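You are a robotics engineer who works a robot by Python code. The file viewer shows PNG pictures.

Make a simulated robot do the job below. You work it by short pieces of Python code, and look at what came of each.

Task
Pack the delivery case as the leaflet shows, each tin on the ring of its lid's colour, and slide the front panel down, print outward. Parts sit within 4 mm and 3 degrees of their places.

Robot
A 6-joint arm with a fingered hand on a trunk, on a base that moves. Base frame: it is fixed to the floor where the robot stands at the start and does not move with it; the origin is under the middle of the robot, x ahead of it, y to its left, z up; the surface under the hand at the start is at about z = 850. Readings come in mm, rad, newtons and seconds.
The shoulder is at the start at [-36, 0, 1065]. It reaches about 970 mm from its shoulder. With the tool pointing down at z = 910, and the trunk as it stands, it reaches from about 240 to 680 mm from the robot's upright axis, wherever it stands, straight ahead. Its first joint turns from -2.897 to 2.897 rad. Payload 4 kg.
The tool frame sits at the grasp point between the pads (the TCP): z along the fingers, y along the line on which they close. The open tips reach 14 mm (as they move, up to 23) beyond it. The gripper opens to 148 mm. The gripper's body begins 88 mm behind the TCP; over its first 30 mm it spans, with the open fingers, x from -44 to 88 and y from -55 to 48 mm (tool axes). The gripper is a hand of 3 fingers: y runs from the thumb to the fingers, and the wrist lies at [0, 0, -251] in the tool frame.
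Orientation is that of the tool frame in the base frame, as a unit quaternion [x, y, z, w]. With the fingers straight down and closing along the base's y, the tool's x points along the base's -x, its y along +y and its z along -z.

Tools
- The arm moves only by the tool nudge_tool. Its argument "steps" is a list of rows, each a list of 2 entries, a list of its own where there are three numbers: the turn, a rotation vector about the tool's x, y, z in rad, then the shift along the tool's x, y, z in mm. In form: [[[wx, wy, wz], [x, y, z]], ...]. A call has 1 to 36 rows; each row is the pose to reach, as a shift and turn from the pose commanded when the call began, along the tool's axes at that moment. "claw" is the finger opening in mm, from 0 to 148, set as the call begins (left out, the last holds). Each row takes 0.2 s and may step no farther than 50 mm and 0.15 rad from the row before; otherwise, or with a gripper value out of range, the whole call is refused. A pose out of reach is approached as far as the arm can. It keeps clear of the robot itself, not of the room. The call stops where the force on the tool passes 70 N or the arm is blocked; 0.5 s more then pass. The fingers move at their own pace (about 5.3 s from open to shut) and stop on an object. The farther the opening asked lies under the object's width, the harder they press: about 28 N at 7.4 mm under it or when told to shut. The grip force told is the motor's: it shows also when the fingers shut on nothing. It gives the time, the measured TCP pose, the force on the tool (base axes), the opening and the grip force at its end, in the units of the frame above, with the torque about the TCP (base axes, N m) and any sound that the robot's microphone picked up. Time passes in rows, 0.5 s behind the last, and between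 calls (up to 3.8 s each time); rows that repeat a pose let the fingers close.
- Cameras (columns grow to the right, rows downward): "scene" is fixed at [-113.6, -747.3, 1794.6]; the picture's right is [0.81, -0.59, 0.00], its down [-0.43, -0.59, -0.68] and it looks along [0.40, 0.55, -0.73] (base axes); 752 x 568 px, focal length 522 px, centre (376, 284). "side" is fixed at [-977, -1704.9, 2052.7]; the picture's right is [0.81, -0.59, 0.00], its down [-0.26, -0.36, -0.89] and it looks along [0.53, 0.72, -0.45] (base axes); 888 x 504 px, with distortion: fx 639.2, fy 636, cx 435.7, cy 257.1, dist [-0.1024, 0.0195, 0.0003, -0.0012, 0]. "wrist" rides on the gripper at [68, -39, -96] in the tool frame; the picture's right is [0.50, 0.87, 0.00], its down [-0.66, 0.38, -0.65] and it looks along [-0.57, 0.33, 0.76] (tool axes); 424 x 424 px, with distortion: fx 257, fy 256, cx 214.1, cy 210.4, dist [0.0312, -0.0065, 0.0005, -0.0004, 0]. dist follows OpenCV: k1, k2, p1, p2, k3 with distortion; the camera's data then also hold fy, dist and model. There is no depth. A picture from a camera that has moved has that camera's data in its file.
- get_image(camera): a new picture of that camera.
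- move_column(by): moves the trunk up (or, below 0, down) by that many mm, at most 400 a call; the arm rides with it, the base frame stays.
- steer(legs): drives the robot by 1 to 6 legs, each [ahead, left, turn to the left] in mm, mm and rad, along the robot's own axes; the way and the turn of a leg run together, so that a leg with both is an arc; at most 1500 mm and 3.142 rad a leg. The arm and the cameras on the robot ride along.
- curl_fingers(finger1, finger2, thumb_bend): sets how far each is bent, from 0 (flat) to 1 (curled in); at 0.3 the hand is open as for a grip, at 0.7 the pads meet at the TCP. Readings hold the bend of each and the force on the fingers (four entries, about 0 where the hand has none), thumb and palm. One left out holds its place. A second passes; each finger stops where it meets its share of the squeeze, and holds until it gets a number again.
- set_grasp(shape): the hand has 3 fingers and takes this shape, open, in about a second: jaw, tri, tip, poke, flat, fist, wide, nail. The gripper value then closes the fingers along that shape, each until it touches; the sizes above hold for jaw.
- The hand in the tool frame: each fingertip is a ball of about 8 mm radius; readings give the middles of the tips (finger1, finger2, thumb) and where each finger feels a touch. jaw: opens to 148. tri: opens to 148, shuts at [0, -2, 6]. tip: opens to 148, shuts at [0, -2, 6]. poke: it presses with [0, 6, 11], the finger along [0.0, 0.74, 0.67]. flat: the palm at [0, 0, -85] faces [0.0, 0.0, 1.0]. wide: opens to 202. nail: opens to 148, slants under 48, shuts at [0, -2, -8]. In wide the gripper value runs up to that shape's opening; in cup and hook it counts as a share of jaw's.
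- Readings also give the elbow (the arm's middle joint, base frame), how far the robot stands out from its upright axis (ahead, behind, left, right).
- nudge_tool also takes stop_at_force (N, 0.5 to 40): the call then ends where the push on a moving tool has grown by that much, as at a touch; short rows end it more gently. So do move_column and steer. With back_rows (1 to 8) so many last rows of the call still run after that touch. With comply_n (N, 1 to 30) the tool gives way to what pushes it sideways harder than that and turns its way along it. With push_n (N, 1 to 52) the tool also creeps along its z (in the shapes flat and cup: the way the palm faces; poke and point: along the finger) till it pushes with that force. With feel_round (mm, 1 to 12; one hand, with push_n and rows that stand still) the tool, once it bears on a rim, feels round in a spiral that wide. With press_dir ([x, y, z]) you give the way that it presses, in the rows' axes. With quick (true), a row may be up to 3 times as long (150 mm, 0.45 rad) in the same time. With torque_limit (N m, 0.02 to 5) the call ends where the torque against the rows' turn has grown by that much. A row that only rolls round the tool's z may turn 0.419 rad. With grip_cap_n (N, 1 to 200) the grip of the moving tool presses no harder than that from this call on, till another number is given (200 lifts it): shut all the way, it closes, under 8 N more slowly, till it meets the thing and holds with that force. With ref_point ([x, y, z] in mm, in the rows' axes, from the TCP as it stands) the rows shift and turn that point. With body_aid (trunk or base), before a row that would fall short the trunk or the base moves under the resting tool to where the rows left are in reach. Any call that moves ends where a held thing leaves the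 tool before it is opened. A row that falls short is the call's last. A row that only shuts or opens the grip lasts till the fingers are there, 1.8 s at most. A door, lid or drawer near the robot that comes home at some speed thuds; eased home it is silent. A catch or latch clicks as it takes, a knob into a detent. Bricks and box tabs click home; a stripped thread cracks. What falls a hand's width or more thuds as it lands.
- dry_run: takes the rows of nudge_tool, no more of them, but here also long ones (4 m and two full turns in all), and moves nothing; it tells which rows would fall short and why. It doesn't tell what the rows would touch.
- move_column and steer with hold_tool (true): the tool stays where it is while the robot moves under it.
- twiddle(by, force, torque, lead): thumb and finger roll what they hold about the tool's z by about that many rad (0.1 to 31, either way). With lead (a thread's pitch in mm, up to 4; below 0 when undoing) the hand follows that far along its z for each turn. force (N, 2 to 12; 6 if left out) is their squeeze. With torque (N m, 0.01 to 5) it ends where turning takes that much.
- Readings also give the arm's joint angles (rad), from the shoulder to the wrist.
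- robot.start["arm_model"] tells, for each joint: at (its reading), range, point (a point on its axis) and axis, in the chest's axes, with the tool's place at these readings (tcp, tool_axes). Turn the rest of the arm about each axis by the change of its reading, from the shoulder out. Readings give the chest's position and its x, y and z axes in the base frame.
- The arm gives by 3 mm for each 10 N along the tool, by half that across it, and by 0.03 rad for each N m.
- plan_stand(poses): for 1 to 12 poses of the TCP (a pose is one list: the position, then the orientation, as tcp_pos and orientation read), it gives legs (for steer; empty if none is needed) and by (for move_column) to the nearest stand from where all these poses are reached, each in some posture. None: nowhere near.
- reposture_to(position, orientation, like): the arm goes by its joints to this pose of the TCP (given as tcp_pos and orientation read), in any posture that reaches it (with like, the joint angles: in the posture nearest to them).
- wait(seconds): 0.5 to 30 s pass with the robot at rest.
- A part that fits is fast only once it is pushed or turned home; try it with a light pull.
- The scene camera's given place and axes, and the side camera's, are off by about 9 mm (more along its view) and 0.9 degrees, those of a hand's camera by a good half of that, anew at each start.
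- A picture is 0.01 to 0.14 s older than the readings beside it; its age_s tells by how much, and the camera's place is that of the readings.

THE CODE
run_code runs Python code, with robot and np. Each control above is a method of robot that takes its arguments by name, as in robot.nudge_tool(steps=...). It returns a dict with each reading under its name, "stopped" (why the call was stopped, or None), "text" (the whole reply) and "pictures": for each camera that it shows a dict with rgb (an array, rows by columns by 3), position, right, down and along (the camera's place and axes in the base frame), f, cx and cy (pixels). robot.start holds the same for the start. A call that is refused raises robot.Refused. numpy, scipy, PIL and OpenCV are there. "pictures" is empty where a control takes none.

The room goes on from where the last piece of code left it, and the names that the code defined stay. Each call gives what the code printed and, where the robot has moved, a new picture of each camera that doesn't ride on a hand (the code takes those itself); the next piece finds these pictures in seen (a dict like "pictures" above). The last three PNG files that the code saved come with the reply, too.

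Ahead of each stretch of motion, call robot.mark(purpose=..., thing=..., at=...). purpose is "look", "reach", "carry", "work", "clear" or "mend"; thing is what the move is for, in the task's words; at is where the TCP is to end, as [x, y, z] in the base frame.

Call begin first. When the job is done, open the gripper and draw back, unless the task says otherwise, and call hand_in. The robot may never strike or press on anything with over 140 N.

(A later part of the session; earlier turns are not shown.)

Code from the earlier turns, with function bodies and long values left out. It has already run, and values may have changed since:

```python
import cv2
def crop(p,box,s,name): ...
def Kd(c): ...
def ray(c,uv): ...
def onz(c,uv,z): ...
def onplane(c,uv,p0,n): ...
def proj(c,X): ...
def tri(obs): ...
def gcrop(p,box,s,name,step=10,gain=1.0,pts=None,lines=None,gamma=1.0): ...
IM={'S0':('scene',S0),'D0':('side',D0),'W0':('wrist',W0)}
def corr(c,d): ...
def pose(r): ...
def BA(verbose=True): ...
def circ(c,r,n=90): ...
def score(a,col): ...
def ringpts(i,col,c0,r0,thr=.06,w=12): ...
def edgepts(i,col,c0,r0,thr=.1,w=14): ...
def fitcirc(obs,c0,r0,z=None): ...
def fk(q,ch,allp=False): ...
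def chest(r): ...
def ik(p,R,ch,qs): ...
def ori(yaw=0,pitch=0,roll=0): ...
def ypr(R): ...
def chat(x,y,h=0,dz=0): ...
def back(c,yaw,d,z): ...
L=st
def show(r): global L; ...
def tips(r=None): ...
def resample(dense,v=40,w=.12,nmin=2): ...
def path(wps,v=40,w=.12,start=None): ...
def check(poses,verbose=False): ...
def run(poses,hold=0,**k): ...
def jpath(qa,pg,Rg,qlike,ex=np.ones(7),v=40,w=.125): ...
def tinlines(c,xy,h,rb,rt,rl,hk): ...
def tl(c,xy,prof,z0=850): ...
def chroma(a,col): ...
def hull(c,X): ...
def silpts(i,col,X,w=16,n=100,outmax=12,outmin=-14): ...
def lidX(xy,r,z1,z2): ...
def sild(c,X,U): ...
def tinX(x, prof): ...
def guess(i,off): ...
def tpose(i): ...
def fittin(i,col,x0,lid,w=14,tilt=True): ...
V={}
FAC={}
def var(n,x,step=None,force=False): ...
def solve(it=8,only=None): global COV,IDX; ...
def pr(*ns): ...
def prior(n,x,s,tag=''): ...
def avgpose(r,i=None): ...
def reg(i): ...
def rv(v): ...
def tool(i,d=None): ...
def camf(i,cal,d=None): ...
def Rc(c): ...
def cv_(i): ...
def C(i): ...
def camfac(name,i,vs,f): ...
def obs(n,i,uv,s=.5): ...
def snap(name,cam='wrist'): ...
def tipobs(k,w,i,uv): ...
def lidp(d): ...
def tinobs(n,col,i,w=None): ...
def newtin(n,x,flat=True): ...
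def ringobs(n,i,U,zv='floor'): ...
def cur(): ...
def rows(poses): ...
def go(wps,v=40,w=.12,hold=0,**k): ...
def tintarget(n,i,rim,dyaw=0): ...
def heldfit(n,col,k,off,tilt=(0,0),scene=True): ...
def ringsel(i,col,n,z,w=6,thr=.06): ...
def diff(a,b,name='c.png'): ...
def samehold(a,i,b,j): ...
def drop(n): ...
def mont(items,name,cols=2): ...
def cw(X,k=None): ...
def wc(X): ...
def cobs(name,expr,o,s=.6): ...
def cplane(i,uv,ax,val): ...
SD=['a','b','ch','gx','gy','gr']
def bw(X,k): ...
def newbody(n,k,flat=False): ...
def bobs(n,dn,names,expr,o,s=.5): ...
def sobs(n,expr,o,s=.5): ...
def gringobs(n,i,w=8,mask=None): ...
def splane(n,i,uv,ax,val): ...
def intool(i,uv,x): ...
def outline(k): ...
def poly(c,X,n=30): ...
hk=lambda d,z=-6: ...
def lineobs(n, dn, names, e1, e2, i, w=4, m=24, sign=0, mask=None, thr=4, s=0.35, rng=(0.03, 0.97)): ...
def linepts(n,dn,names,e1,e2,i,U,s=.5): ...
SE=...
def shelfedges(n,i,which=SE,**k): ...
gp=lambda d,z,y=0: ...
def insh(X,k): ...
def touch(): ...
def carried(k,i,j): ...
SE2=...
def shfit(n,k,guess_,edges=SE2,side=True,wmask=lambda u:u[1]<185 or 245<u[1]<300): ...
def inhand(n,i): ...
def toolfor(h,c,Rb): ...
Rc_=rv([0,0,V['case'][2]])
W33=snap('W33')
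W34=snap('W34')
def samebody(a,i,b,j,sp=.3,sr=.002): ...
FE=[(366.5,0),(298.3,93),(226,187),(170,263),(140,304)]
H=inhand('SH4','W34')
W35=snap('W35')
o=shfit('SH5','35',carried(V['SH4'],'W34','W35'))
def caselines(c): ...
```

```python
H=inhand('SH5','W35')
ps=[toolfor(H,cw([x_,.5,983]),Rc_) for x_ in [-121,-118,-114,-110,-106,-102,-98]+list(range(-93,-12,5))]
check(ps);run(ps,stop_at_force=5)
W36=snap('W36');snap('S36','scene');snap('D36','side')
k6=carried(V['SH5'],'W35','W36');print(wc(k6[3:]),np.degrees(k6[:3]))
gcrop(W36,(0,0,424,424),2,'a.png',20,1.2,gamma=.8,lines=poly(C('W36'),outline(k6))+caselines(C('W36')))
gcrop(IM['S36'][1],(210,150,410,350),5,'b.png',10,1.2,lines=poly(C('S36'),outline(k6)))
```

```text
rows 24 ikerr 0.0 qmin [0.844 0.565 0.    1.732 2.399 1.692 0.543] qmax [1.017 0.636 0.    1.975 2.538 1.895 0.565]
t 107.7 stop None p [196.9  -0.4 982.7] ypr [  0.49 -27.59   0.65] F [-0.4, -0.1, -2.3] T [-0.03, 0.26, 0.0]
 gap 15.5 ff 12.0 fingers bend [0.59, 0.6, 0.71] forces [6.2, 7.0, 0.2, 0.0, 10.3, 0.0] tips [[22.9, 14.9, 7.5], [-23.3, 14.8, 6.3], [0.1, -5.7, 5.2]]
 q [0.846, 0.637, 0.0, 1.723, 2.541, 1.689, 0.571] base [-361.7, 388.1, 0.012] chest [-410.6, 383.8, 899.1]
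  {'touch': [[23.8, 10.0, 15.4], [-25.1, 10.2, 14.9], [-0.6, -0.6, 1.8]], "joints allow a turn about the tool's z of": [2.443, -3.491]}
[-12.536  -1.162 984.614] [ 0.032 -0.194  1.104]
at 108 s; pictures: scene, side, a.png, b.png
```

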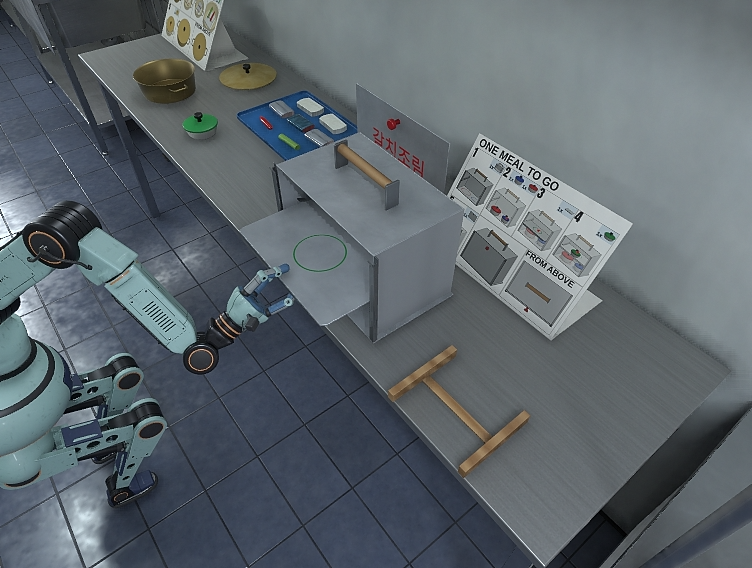

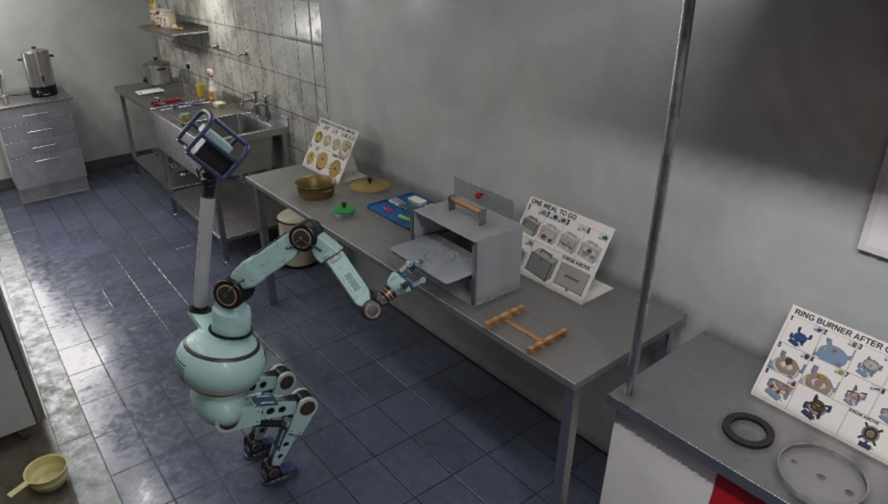

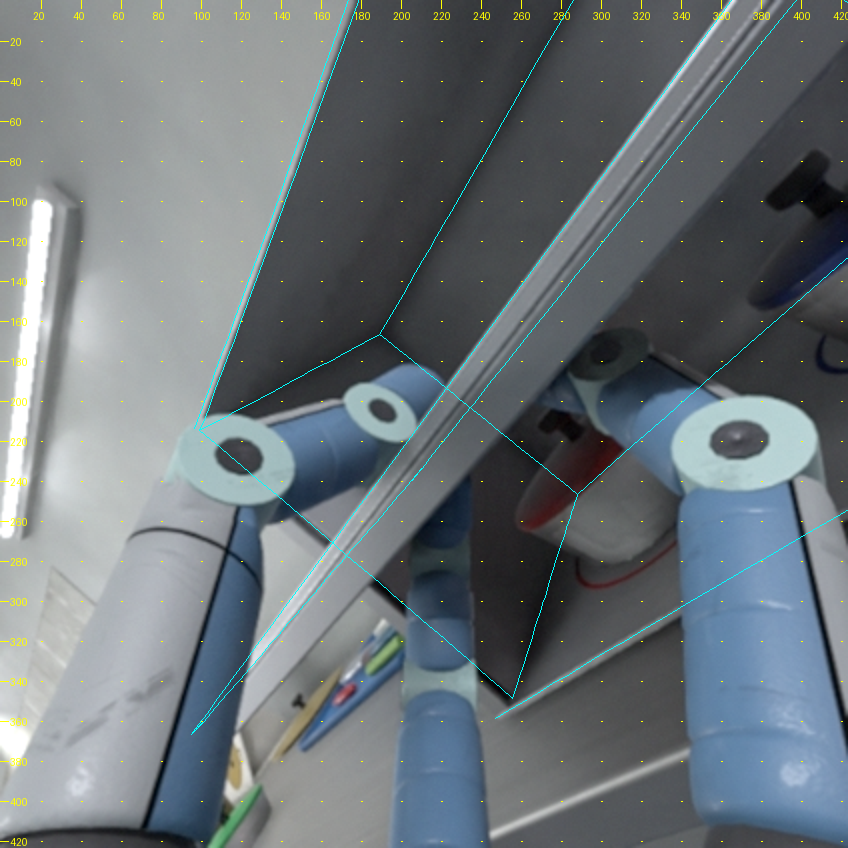

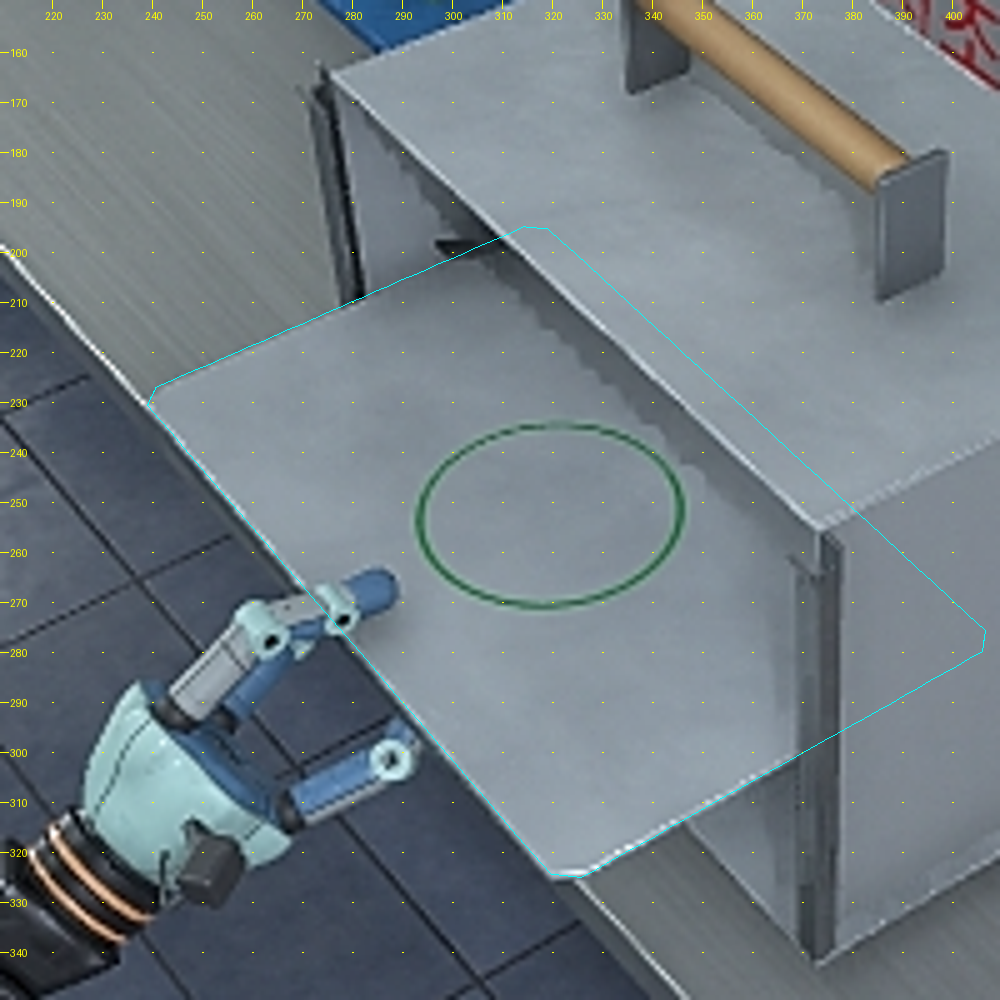

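```python
p,R=cur();exc=Rc_[:,0]
ps=[(p+exc*d+[0,0,-1.0*min(1,d/60)],R) for d in [3]+list(range(8,124,5))+[126,129,131,133,135,137,139]]
check(ps);run(ps,stop_at_force=5)
print(L['text'][-300:])
W37=snap('W37');snap('S37','scene');snap('D37','side')
k7=carried(V['SH5'],'W35','W37');print(wc(k7[3:]),np.degrees(k7[:3]))
gcrop(W37,(0,0,424,424),2,'a.png',20,1.2,gamma=.8,lines=poly(C('W37'),outline(k7))+caselines(C('W37')))
gcrop(IM['S37'][1],(240,150,410,350),5,'b.png',10,1.2,lines=poly(C('S37'),outline(k7)))
diff('S37','S36')
```

```text
rows 32 ikerr 0.0 qmin [0.679 0.64  0.    1.261 2.545 1.383 0.568] qmax [0.84  0.822 0.    1.719 2.642 1.685 0.601]
t 113.5 stop stopped in row 27: the force on the tool changed by as much as was asked; the commanded pose now lies on the row's line, as far along as the tool got p [317.4   1.8 984. ] ypr [  0.49 -27.73   0.65] F [-0.6, 0.6, 1.5] T [-0.05, 0.22, 0.0]
 gap 16.7 ff 10.7 fingers bend [0.59, 0.59, 0.71] forces [3.9, 6.3, 0.0, 0.0, 11.8, 0.0] tips [[25.6, 14.0, 4.9], [-23.3, 14.8, 6.3], [0.1, -5.7, 5.2]]
 q [0.698, 0.791, 0.0, 1.33, 2.634, 1.426, 0.595] base [-361.7, 388.2, 0.012] chest [-411.0, 384.2, 898.5]
  {'touch': [[25.9, 10.0, 14.8], [-24.8, 10.8, 16.7], [0.0, -0.9, 2.0]], "joints allow a turn about the tool's z of": [2.269, -3.491], 'stopped in row 27': "the force on the tool changed by as much as was asked; the commanded pose now lies on the row's line, as far along as the tool got"}
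14.0, 344.0, 485.0]
chest position: [-411.0, 384.2, 898.5]
chest axes: [[0.9714, 0.0107, -0.2371], [-0.011, 0.9999, -0.0001], [0.237, 0.0027, 0.9715]]
stopped in row 27: the force on the tool changed by as much as was asked; the commanded pose now lies on the row's line, as far along as the tool got
[108.215  -1.374 985.091] [-0.039 -0.308  1.025]
at 114 s; pictures: scene, side, a.png, b.png, c.png
```

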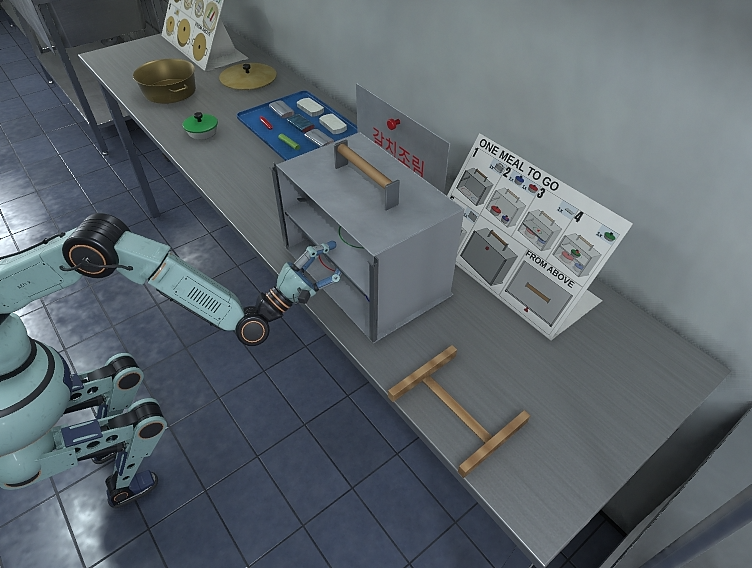

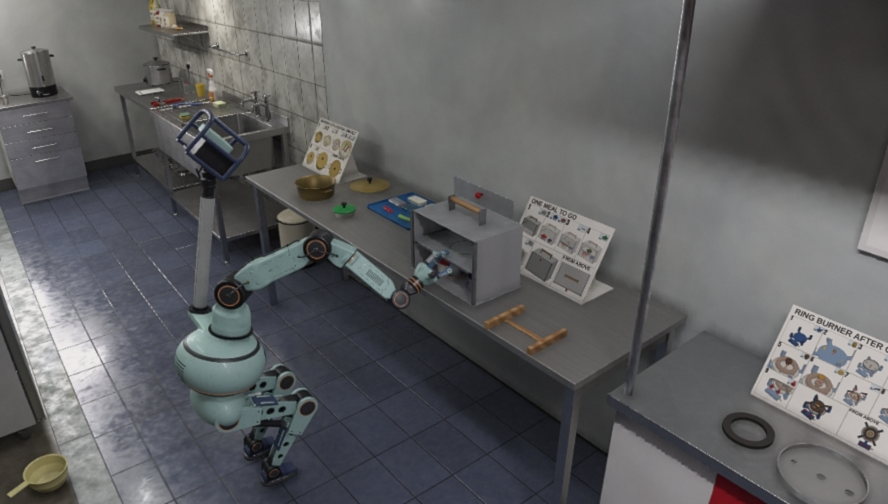

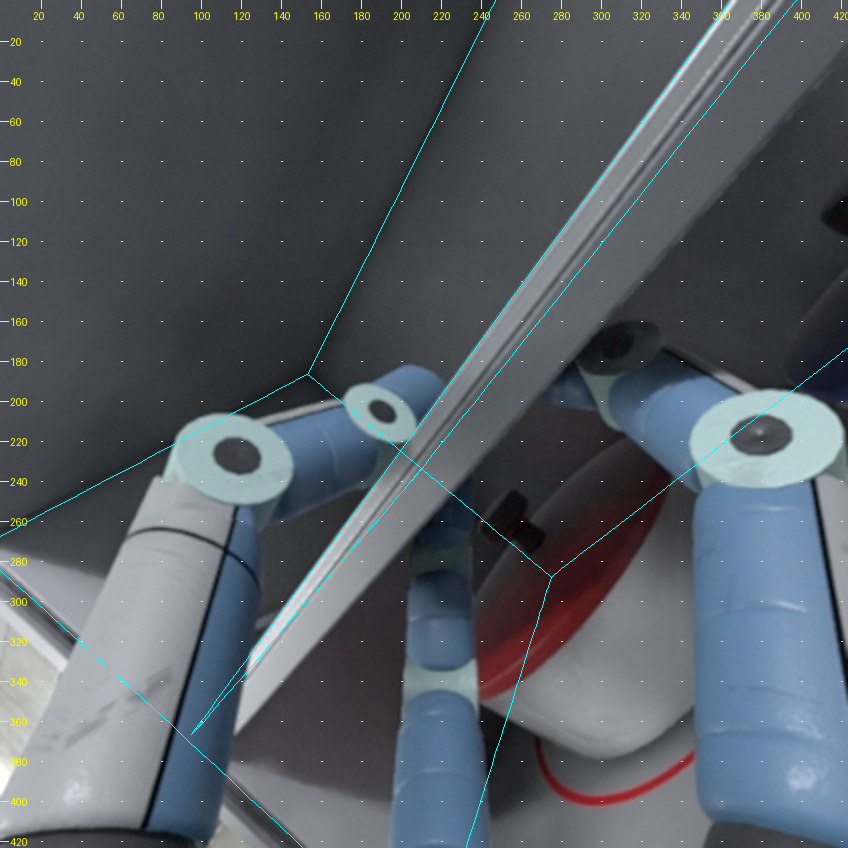

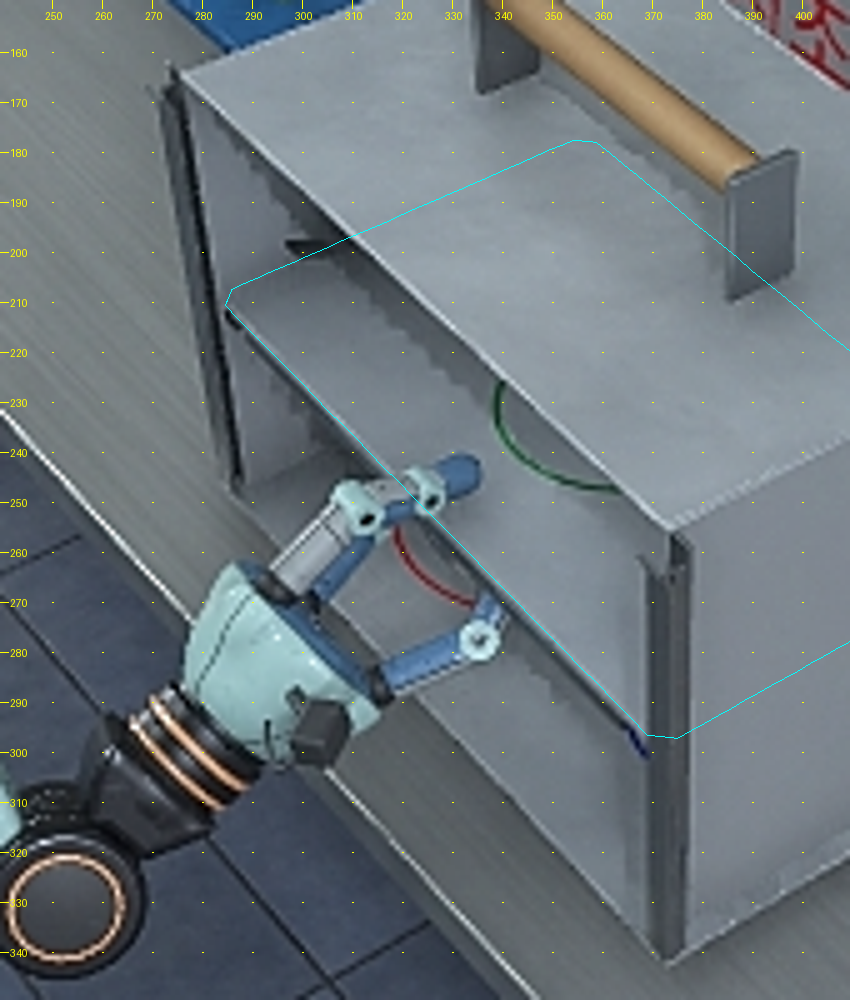

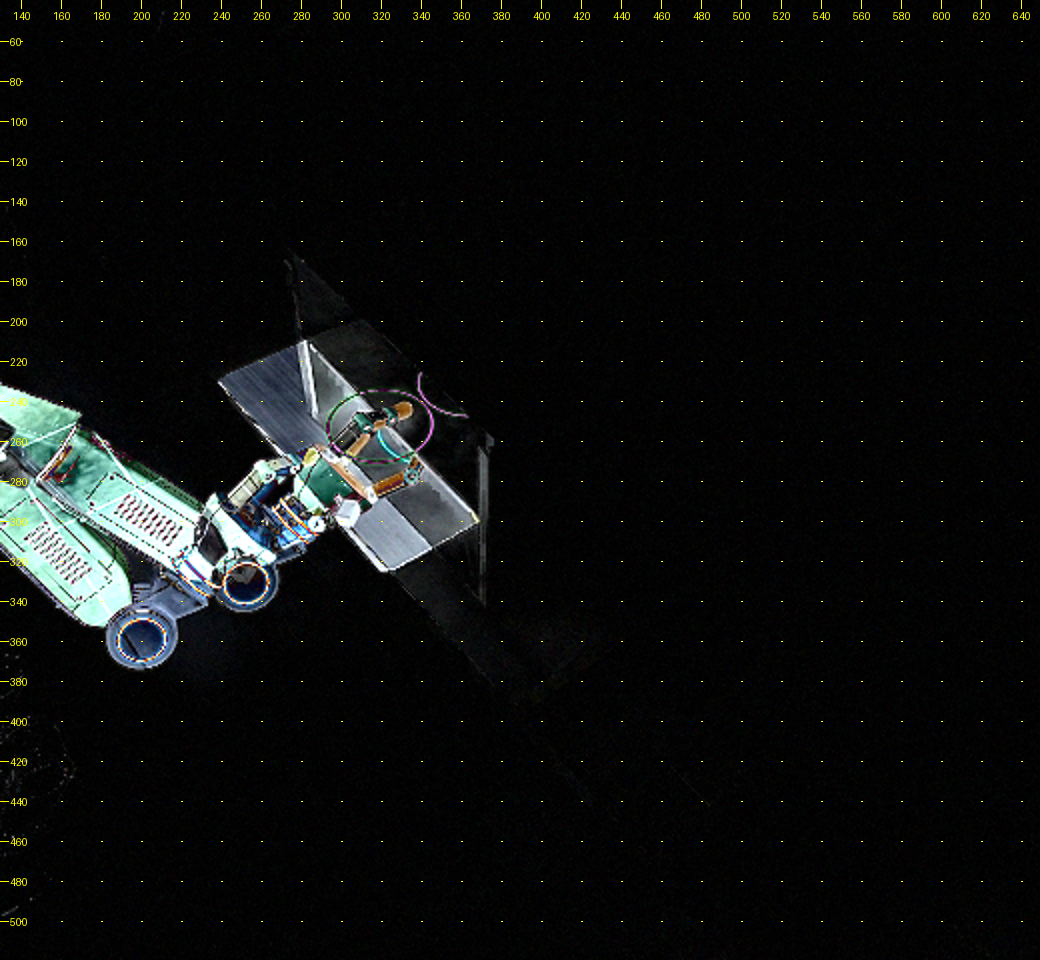

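```python
print(wc(tri([(C(i),u) for i,u in {'W9':(115.5,90.5),'W10':(46.5,127),'W11':(42,124),'W12':(90.5,79.5),'W18':(24,215)}.items()])[0]))
print(wc(tri([(C(i),u) for i,u in {'W18':(286,71.5),'W19':(316,111.5),'W21':(274,71)}.items()])[0]))
def railpts(c,sg):
    return proj(c,cw([(x_,sg*169.5,z) for x_ in(201,211,221,231) for z in(979,985.7)]))
mont([('W19',(160,0,215,55),11,dict(gain=1.7)),('W20',(152,0,207,55),11,dict(gain=1.7,pts=railpts(C('W20'),-1))),('W10',(125,165,180,220),11,dict(gain=2.2)),('W11',(122,163,177,218),11,dict(gain=2.2,pts=railpts(C('W11'),1)))],'a.png')
newbody('SH7',[0,0,V['case'][2],*cw([109,0,982.2])]);prior('SH7',V['SH7'],[.001,.001,.003,30,1,.5]);gringobs('SH7','S37');lineobs('SH7','sd',SD,*SE2['front'],'S37',w=3,m=30);solve(only=['SH7']);print(wc(V['SH7'][3:]),np.degrees(V['SH7'][:3]))
mont([('W24',(0,0,100,170),7,dict(gain=1.3,gamma=1))],'b.png',1)
```

```text
[ 228.48   177.891 1102.993]
[ 215.759 -176.054  864.68 ]
S37 ring pts 28
cost 17.2
[109.644   0.63  982.431] [ 0.003 -0.007  1.11 ]
at 114 s; pictures: a.png, b.png
```

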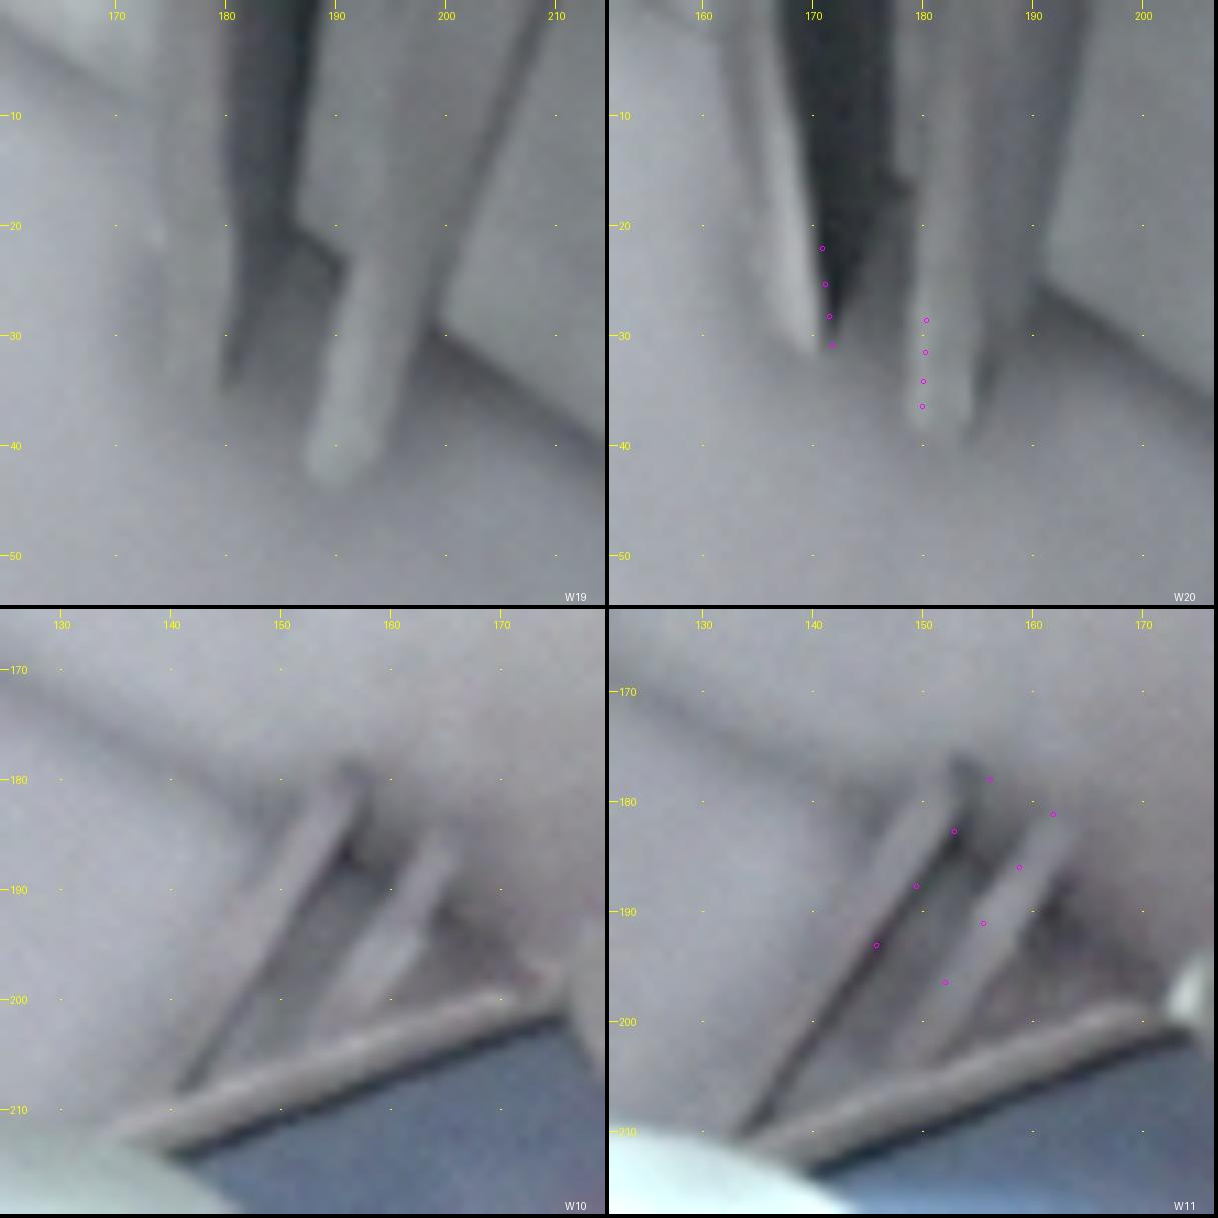

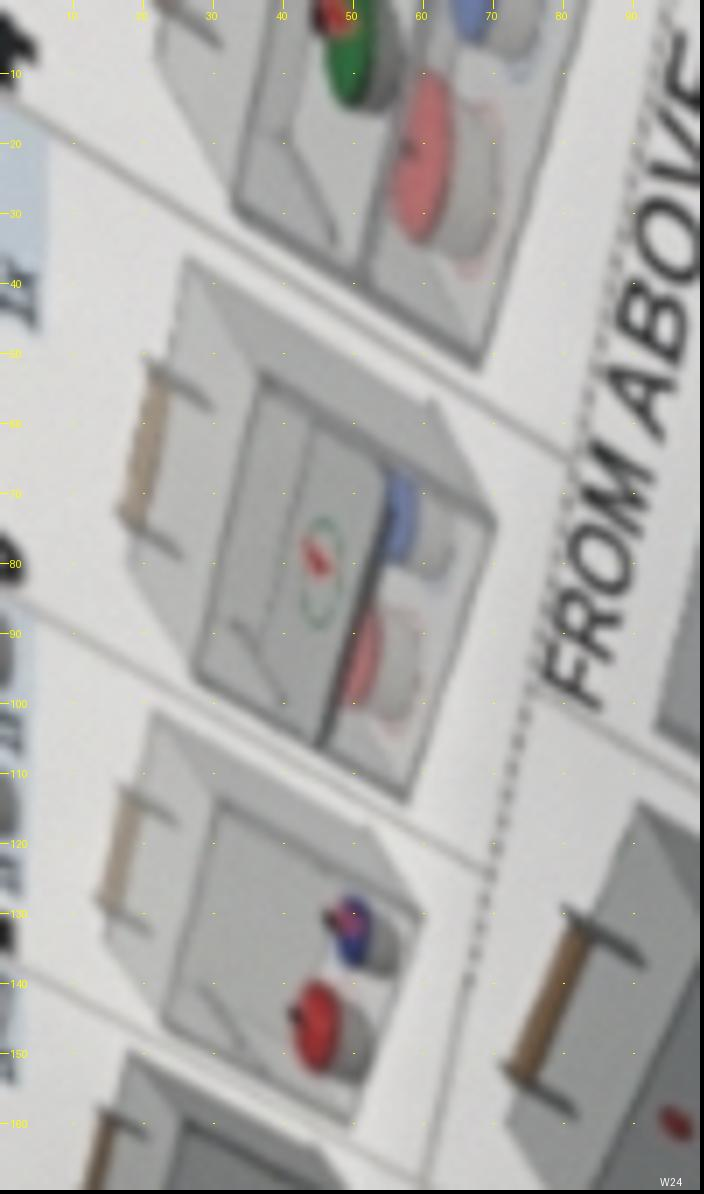

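```python
p,R=cur()
robot.mark(purpose='work',thing='shelf',at=(p+exc*11).tolist())
run([(p+exc*d+[0,0,.4],R) for d in [2,4,6,8,10,11.5,13,14.5,16,17.5]],stop_at_force=9)
print(L['text'][-200:])
W38=snap('W38');snap('S38','scene');snap('D38','side')
k8=carried(V['SH5'],'W35','W38');print(wc(k8[3:]),np.degrees(k8[:3]))
def shin(n,k,x0):
    newbody(n,[0,0,V['case'][2],*cw([x0,0,982.2])]);prior(n,V[n],[.001,.001,.003,30,1,.5])
    for _ in range(2): gringobs(n,'S'+k);lineobs(n,'sd',SD,*SE2['front'],'S'+k,w=3,m=30);solve(only=[n])
    print(wc(V[n][3:]),np.degrees(V[n][:3]))
shin('SH8','38',wc(k8[3:])[0])
gcrop(IM['S38'][1],(240,150,410,350),5,'b.png',10,1.2,lines=poly(C('S38'),outline(V['SH8'])))
diff('S38','S37')
```

```text
t 115.8 stop None p [331.5   3.4 982.4] ypr [  0.54 -27.77   0.69] F [-7.8, 0.1, 0.7] T [-0.06, 0.26, 0.0]
 gap 18.2 ff 12.6 fingers bend [0.58, 0.6, 0.71] forces [5.3, 7.4, 0.0, 0.1, 13.0, 0.0] tips [[25.5, 14.2, 5.8], [-20.4, 14.6, 6.7], [0.1, -5.7, 5.2]]
 q [0.682, 0.82, 0.0, 1.264, 2.641, 1.388, 0.602] base [-361.7, 388.2, 0.012] chest [-412.2, 385.6, 897.4]
  {'touch': [[27.6, 9.6, 15.4], [-22.7, 11.4, 16.6], [0.5, -1.5, 2.1]], "joints allow a turn about the tool's z of": [2.269, -3.491]}
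ng: [-361.7, 388.2, 0.012]
stands out: [716.0, 314.0, 344.0, 485.0]
chest position: [-412.2, 385.6, 897.4]
chest axes: [[0.9716, 0.0105, -0.2364], [-0.0108, 0.9999, -0.0001], [0.2364, 0.0026, 0.9717]]
[122.907   0.045 984.226] [ 0.015 -0.361  1.096]
S38 ring pts 20
cost 13.2
S38 ring pts 21
cost 13.9
[118.837   0.716 982.43 ] [-0.003 -0.006  1.209]
at 116 s; pictures: scene, side, b.png, c.png
```

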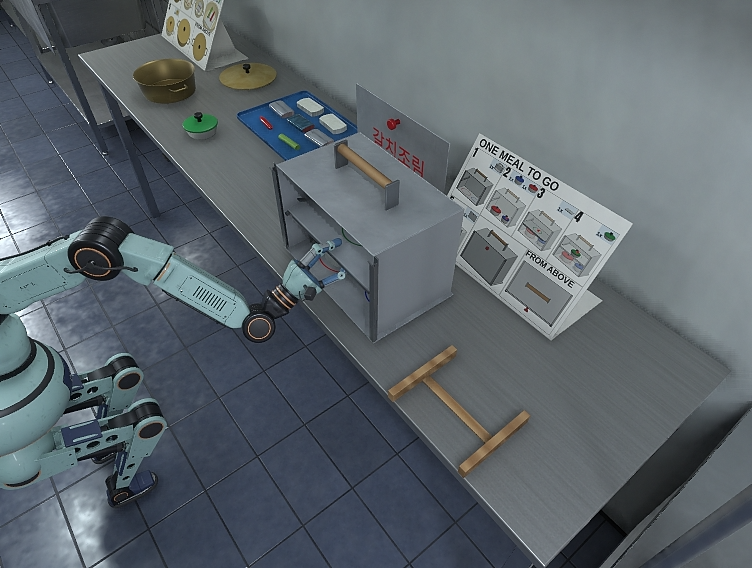

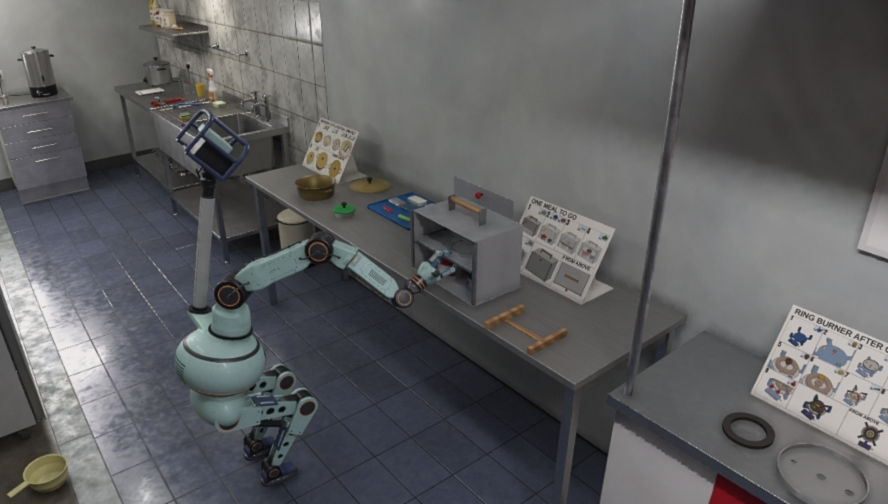

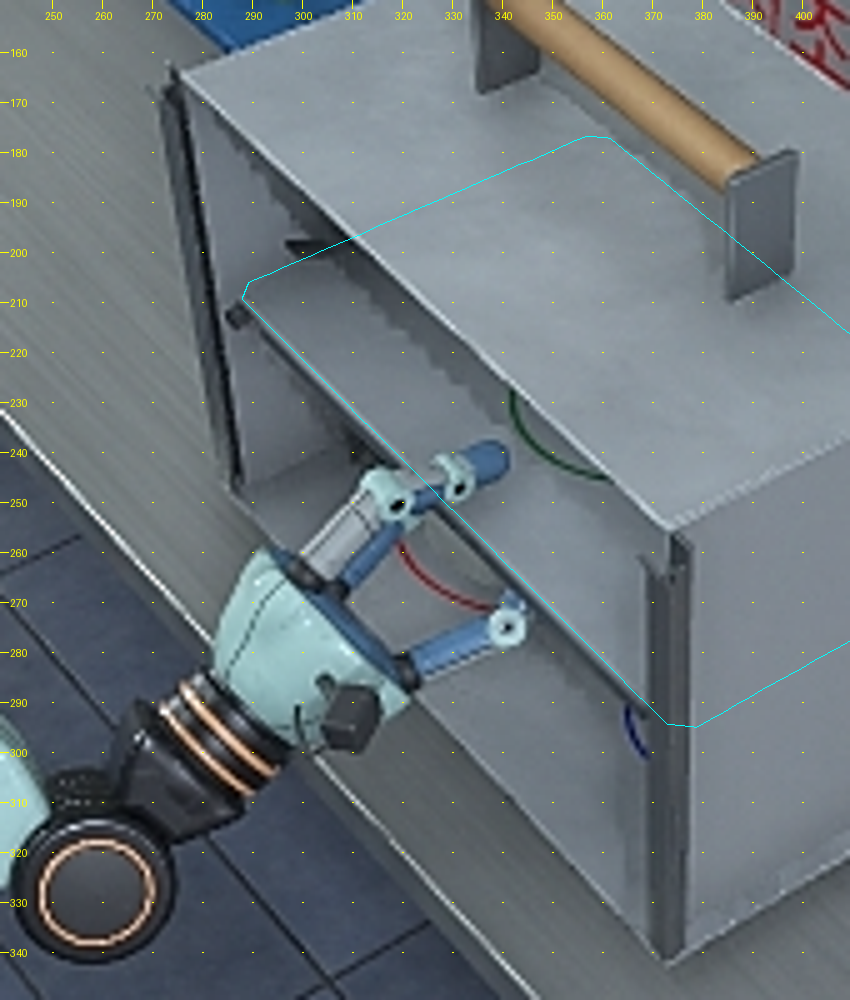

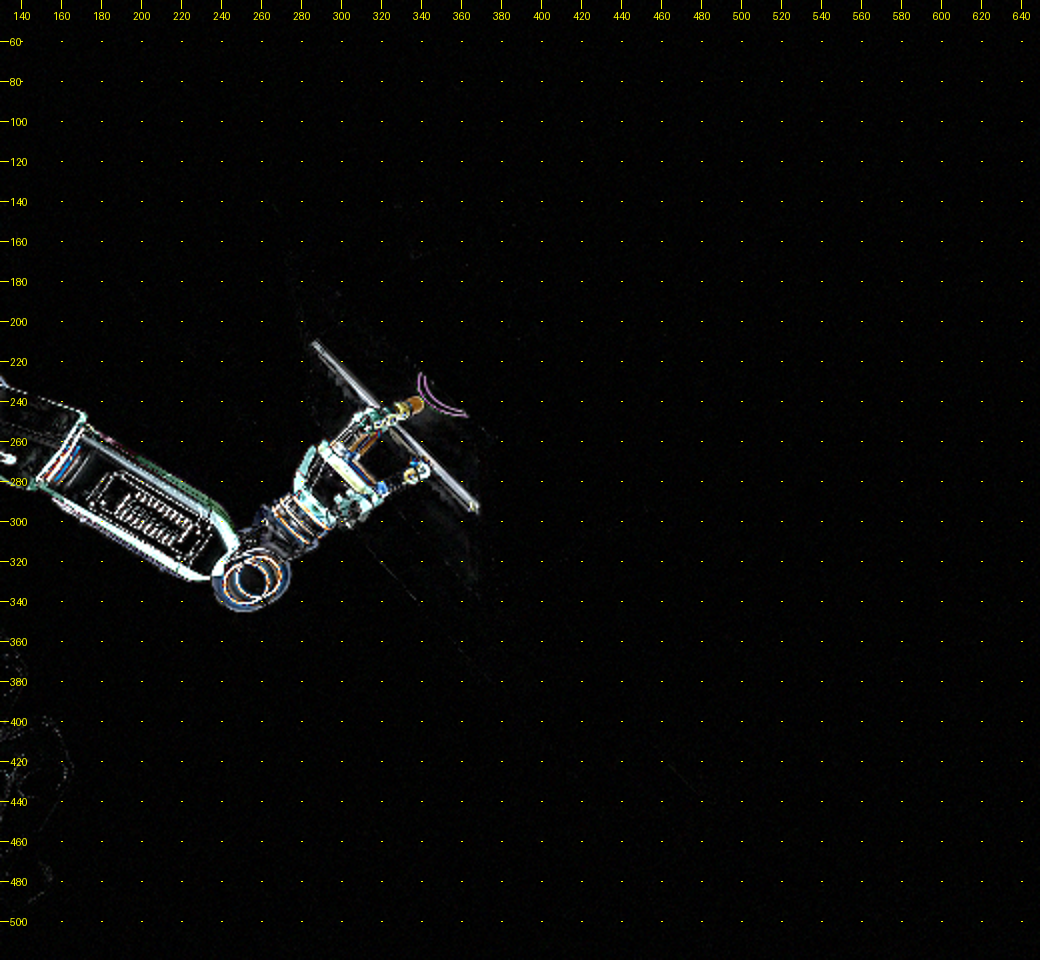

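```python
robot.mark(purpose='clear',thing='shelf',at=[235,15,955])
show(robot.curl_fingers(thumb_bend=0.58))
p,R=cur()
go([(p+[-10,0,-8],R),(p+[-28,0,-18],R),(p+[-55,0,-23],ori(1,-24)),((238,15,958),ori(3,-14))],v=16,w=.07)
W39=snap('W39');snap('S39','scene');snap('D39','side')
shin('SH9','39',119)
gcrop(W39,(0,0,424,424),3,'a.png',20,1.2,gamma=.8,lines=poly(C('W39'),outline(V['SH9']))+caselines(C('W39')))
diff('S39','S34')
```

```text
t 117.1 stop None p [335.1   3.  982.6] ypr [  0.54 -27.77   0.69] F [-0.1, -0.1, -1.2] T [0.02, 0.02, 0.04]
 gap 35.5 ff 0.2 fingers bend [0.6, 0.62, 0.57] forces [0.5, 0.0, 0.1, 0.1, 0.1, 0.0] tips [[23.0, 13.9, 6.2], [-17.4, 14.4, 6.0], [-0.4, -30.2, 5.1]]
 q [0.679, 0.82, 0.0, 1.26, 2.644, 1.384, 0.602] base [-361.7, 388.2, 0.012] chest [-411.0, 385.5, 897.9]
  {'mean force': [-1.64, -0.04, -1.06], 'touch': [[23.9, 10.3, 14.6], None, None]}
rows 9 ikerr 0.0 qmin [0.682 0.594 0.    1.273 2.392 1.396 0.571] qmax [0.822 0.82  0.    1.679 2.643 1.49  0.617]
t 119.2 stop None p [238.4  15.3 958.7] ypr [  3.12 -14.02  -0.04] F [0.4, -0.3, 0.4] T [0.03, 0.0, -0.04]
 gap 35.5 ff 0.0 fingers bend [0.6, 0.6, 0.57] forces [0.0, 0.1, 0.1, 0.0, 0.0, 0.1] tips [[22.4, 13.7, 6.4], [-22.3, 12.5, 5.8], [-0.2, -31.6, 5.8]]
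 q [0.82, 0.593, 0.0, 1.681, 2.393, 1.433, 0.616] base [-361.7, 388.2, 0.012] chest [-411.1, 385.6, 897.9]
  {"joints allow a turn about the tool's z of": [2.269, -3.491]}
S39 ring pts 21
cost 10.6
S39 ring pts 21
cost 10.5
[118.67   0.46 982.38] [-0.003 -0.006  1.23 ]
at 119 s; pictures: scene, side, a.png, c.png
```

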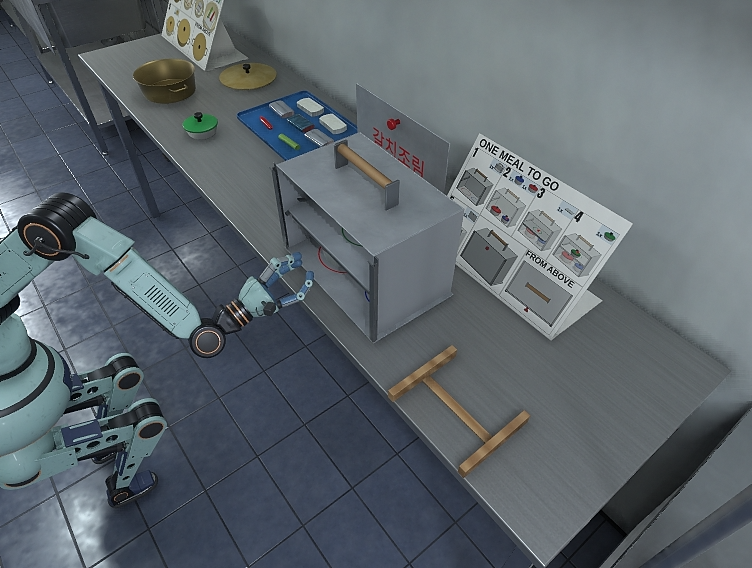

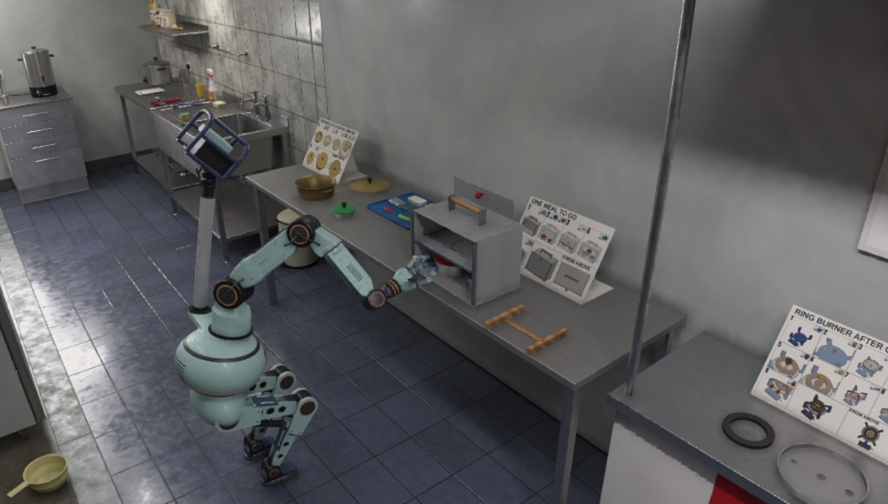

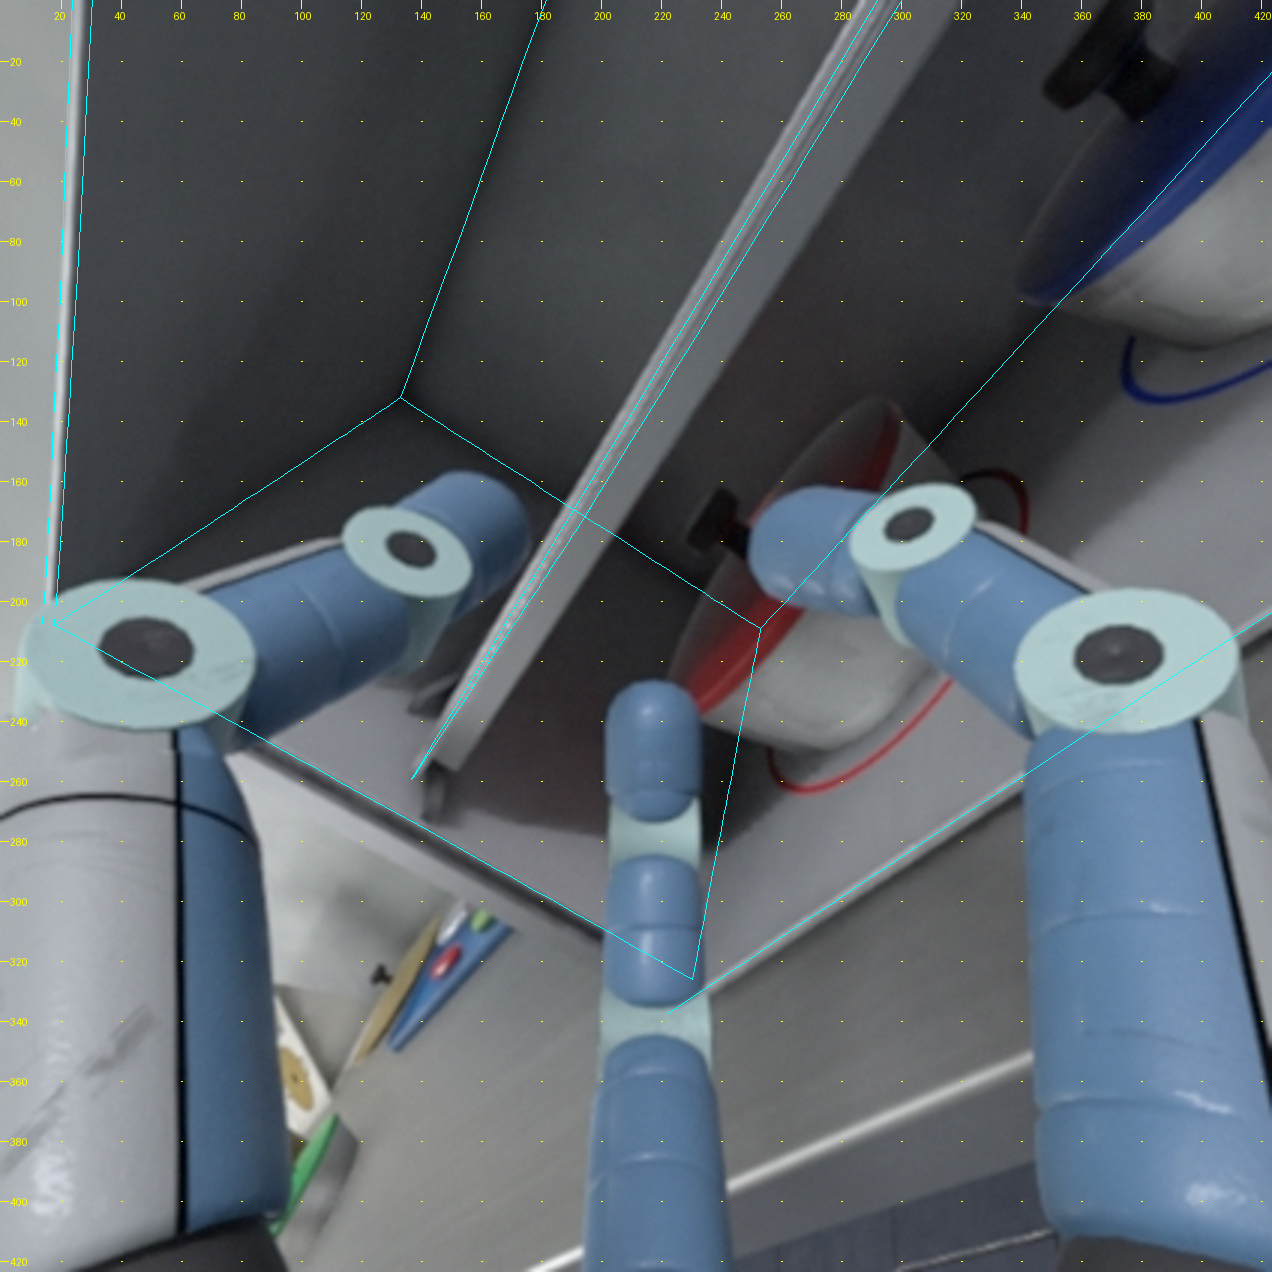

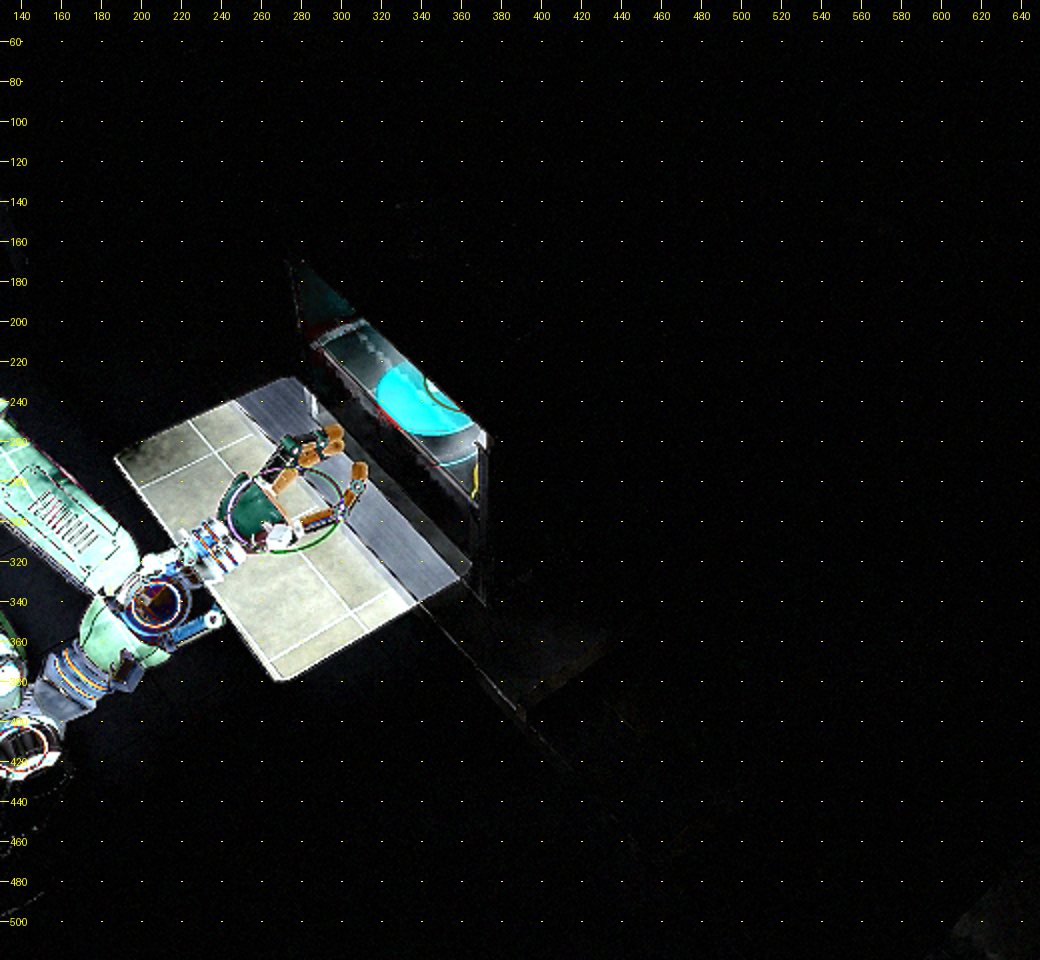

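```python
cG=V['G0'][:2].copy()
robot.mark(purpose='reach',thing='green tin',at=list(map(float,back(cG,46,5,906))))
show(robot.curl_fingers(finger1=0.31,finger2=0.31))
go([((222,260,950),ori(18,-4)),((232,560,932),ori(38,0)),(back(cG,46,95,909),ori(46,0))],v=42,w=.12,grip_cap_n=20)
W40=snap('W40');snap('S40','scene')
newtin('G1',V['G0'][:3])
for i in('W40','S40'): tinobs('G1','g',i)
solve(only=['G1','TW40','lid_g']);pr('G1','G0','TW40','lid_g')
gcrop(W40,(0,0,424,424),3,'a.png',20,1.3,lines=tl(C('W40'),V['G1'],[(44,0),(55,29),(55,35),(14,62),(11,66.5)]))
```

```text
t 120.5 stop None p [238.1  14.5 959.1] ypr [  3.12 -14.02  -0.04] F [-0.9, -0.3, -0.4] T [0.01, 0.0, 0.01]
 gap 70.4 ff 0.0 fingers bend [0.39, 0.39, 0.57] forces [0.1, 0.0, 0.1, 0.1, 0.1, 0.1] tips [[55.9, 31.9, 7.7], [-56.5, 33.4, 7.4], [-0.2, -31.6, 5.8]]
 q [0.82, 0.593, 0.0, 1.679, 2.393, 1.433, 0.618] base [-361.7, 388.2, 0.012] chest [-411.0, 385.5, 897.9]
  {'mean force': [-0.01, 0.01, -0.11]}
rows 21 ikerr 0.0 qmin [-0.426  0.198  0.     1.713  2.3    0.891  0.218] qmax [0.812 0.57  0.    2.18  2.651 1.433 0.611]
t 125.2 stop None p [274.3 780.4 902.2] ypr [45.46  0.22 -0.09] F [-0.2, 0.5, 0.7] T [0.01, -0.02, 0.0]
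 gap 83.8 ff 0.0 fingers bend [0.31, 0.31, 0.57] forces [0.0, 0.0, 0.0, 0.0, 0.0, 0.0] tips [[68.6, 39.7, 5.8], [-68.8, 39.6, 6.7], [0.6, -31.0, 5.6]]
 q [-0.426, 0.506, 0.0, 1.726, 2.663, 0.897, 0.204] base [-361.7, 388.1, 0.012] chest [-411.0, 385.4, 897.9]
  {"joints allow a turn about the tool's z of": [2.793, -3.142]}
cost 55.9
G1 [337.5, 847.33, 880.73, 0.0, -0.0] +- [0.61, 1.09, 0.67, 0.0, 0.0]
G0 [338.43, 850.36, 879.18, -0.0, 0.0] +- 
TW40 [-0.0, 0.0, 0.0, -0.07, 0.41, 0.63] +- [0.0, 0.0, 0.0, 0.53, 0.63, 0.49]
lid_g [54.5, 5.66] +- [0.25, 0.22]
at 125 s; pictures: scene, side, a.png
```

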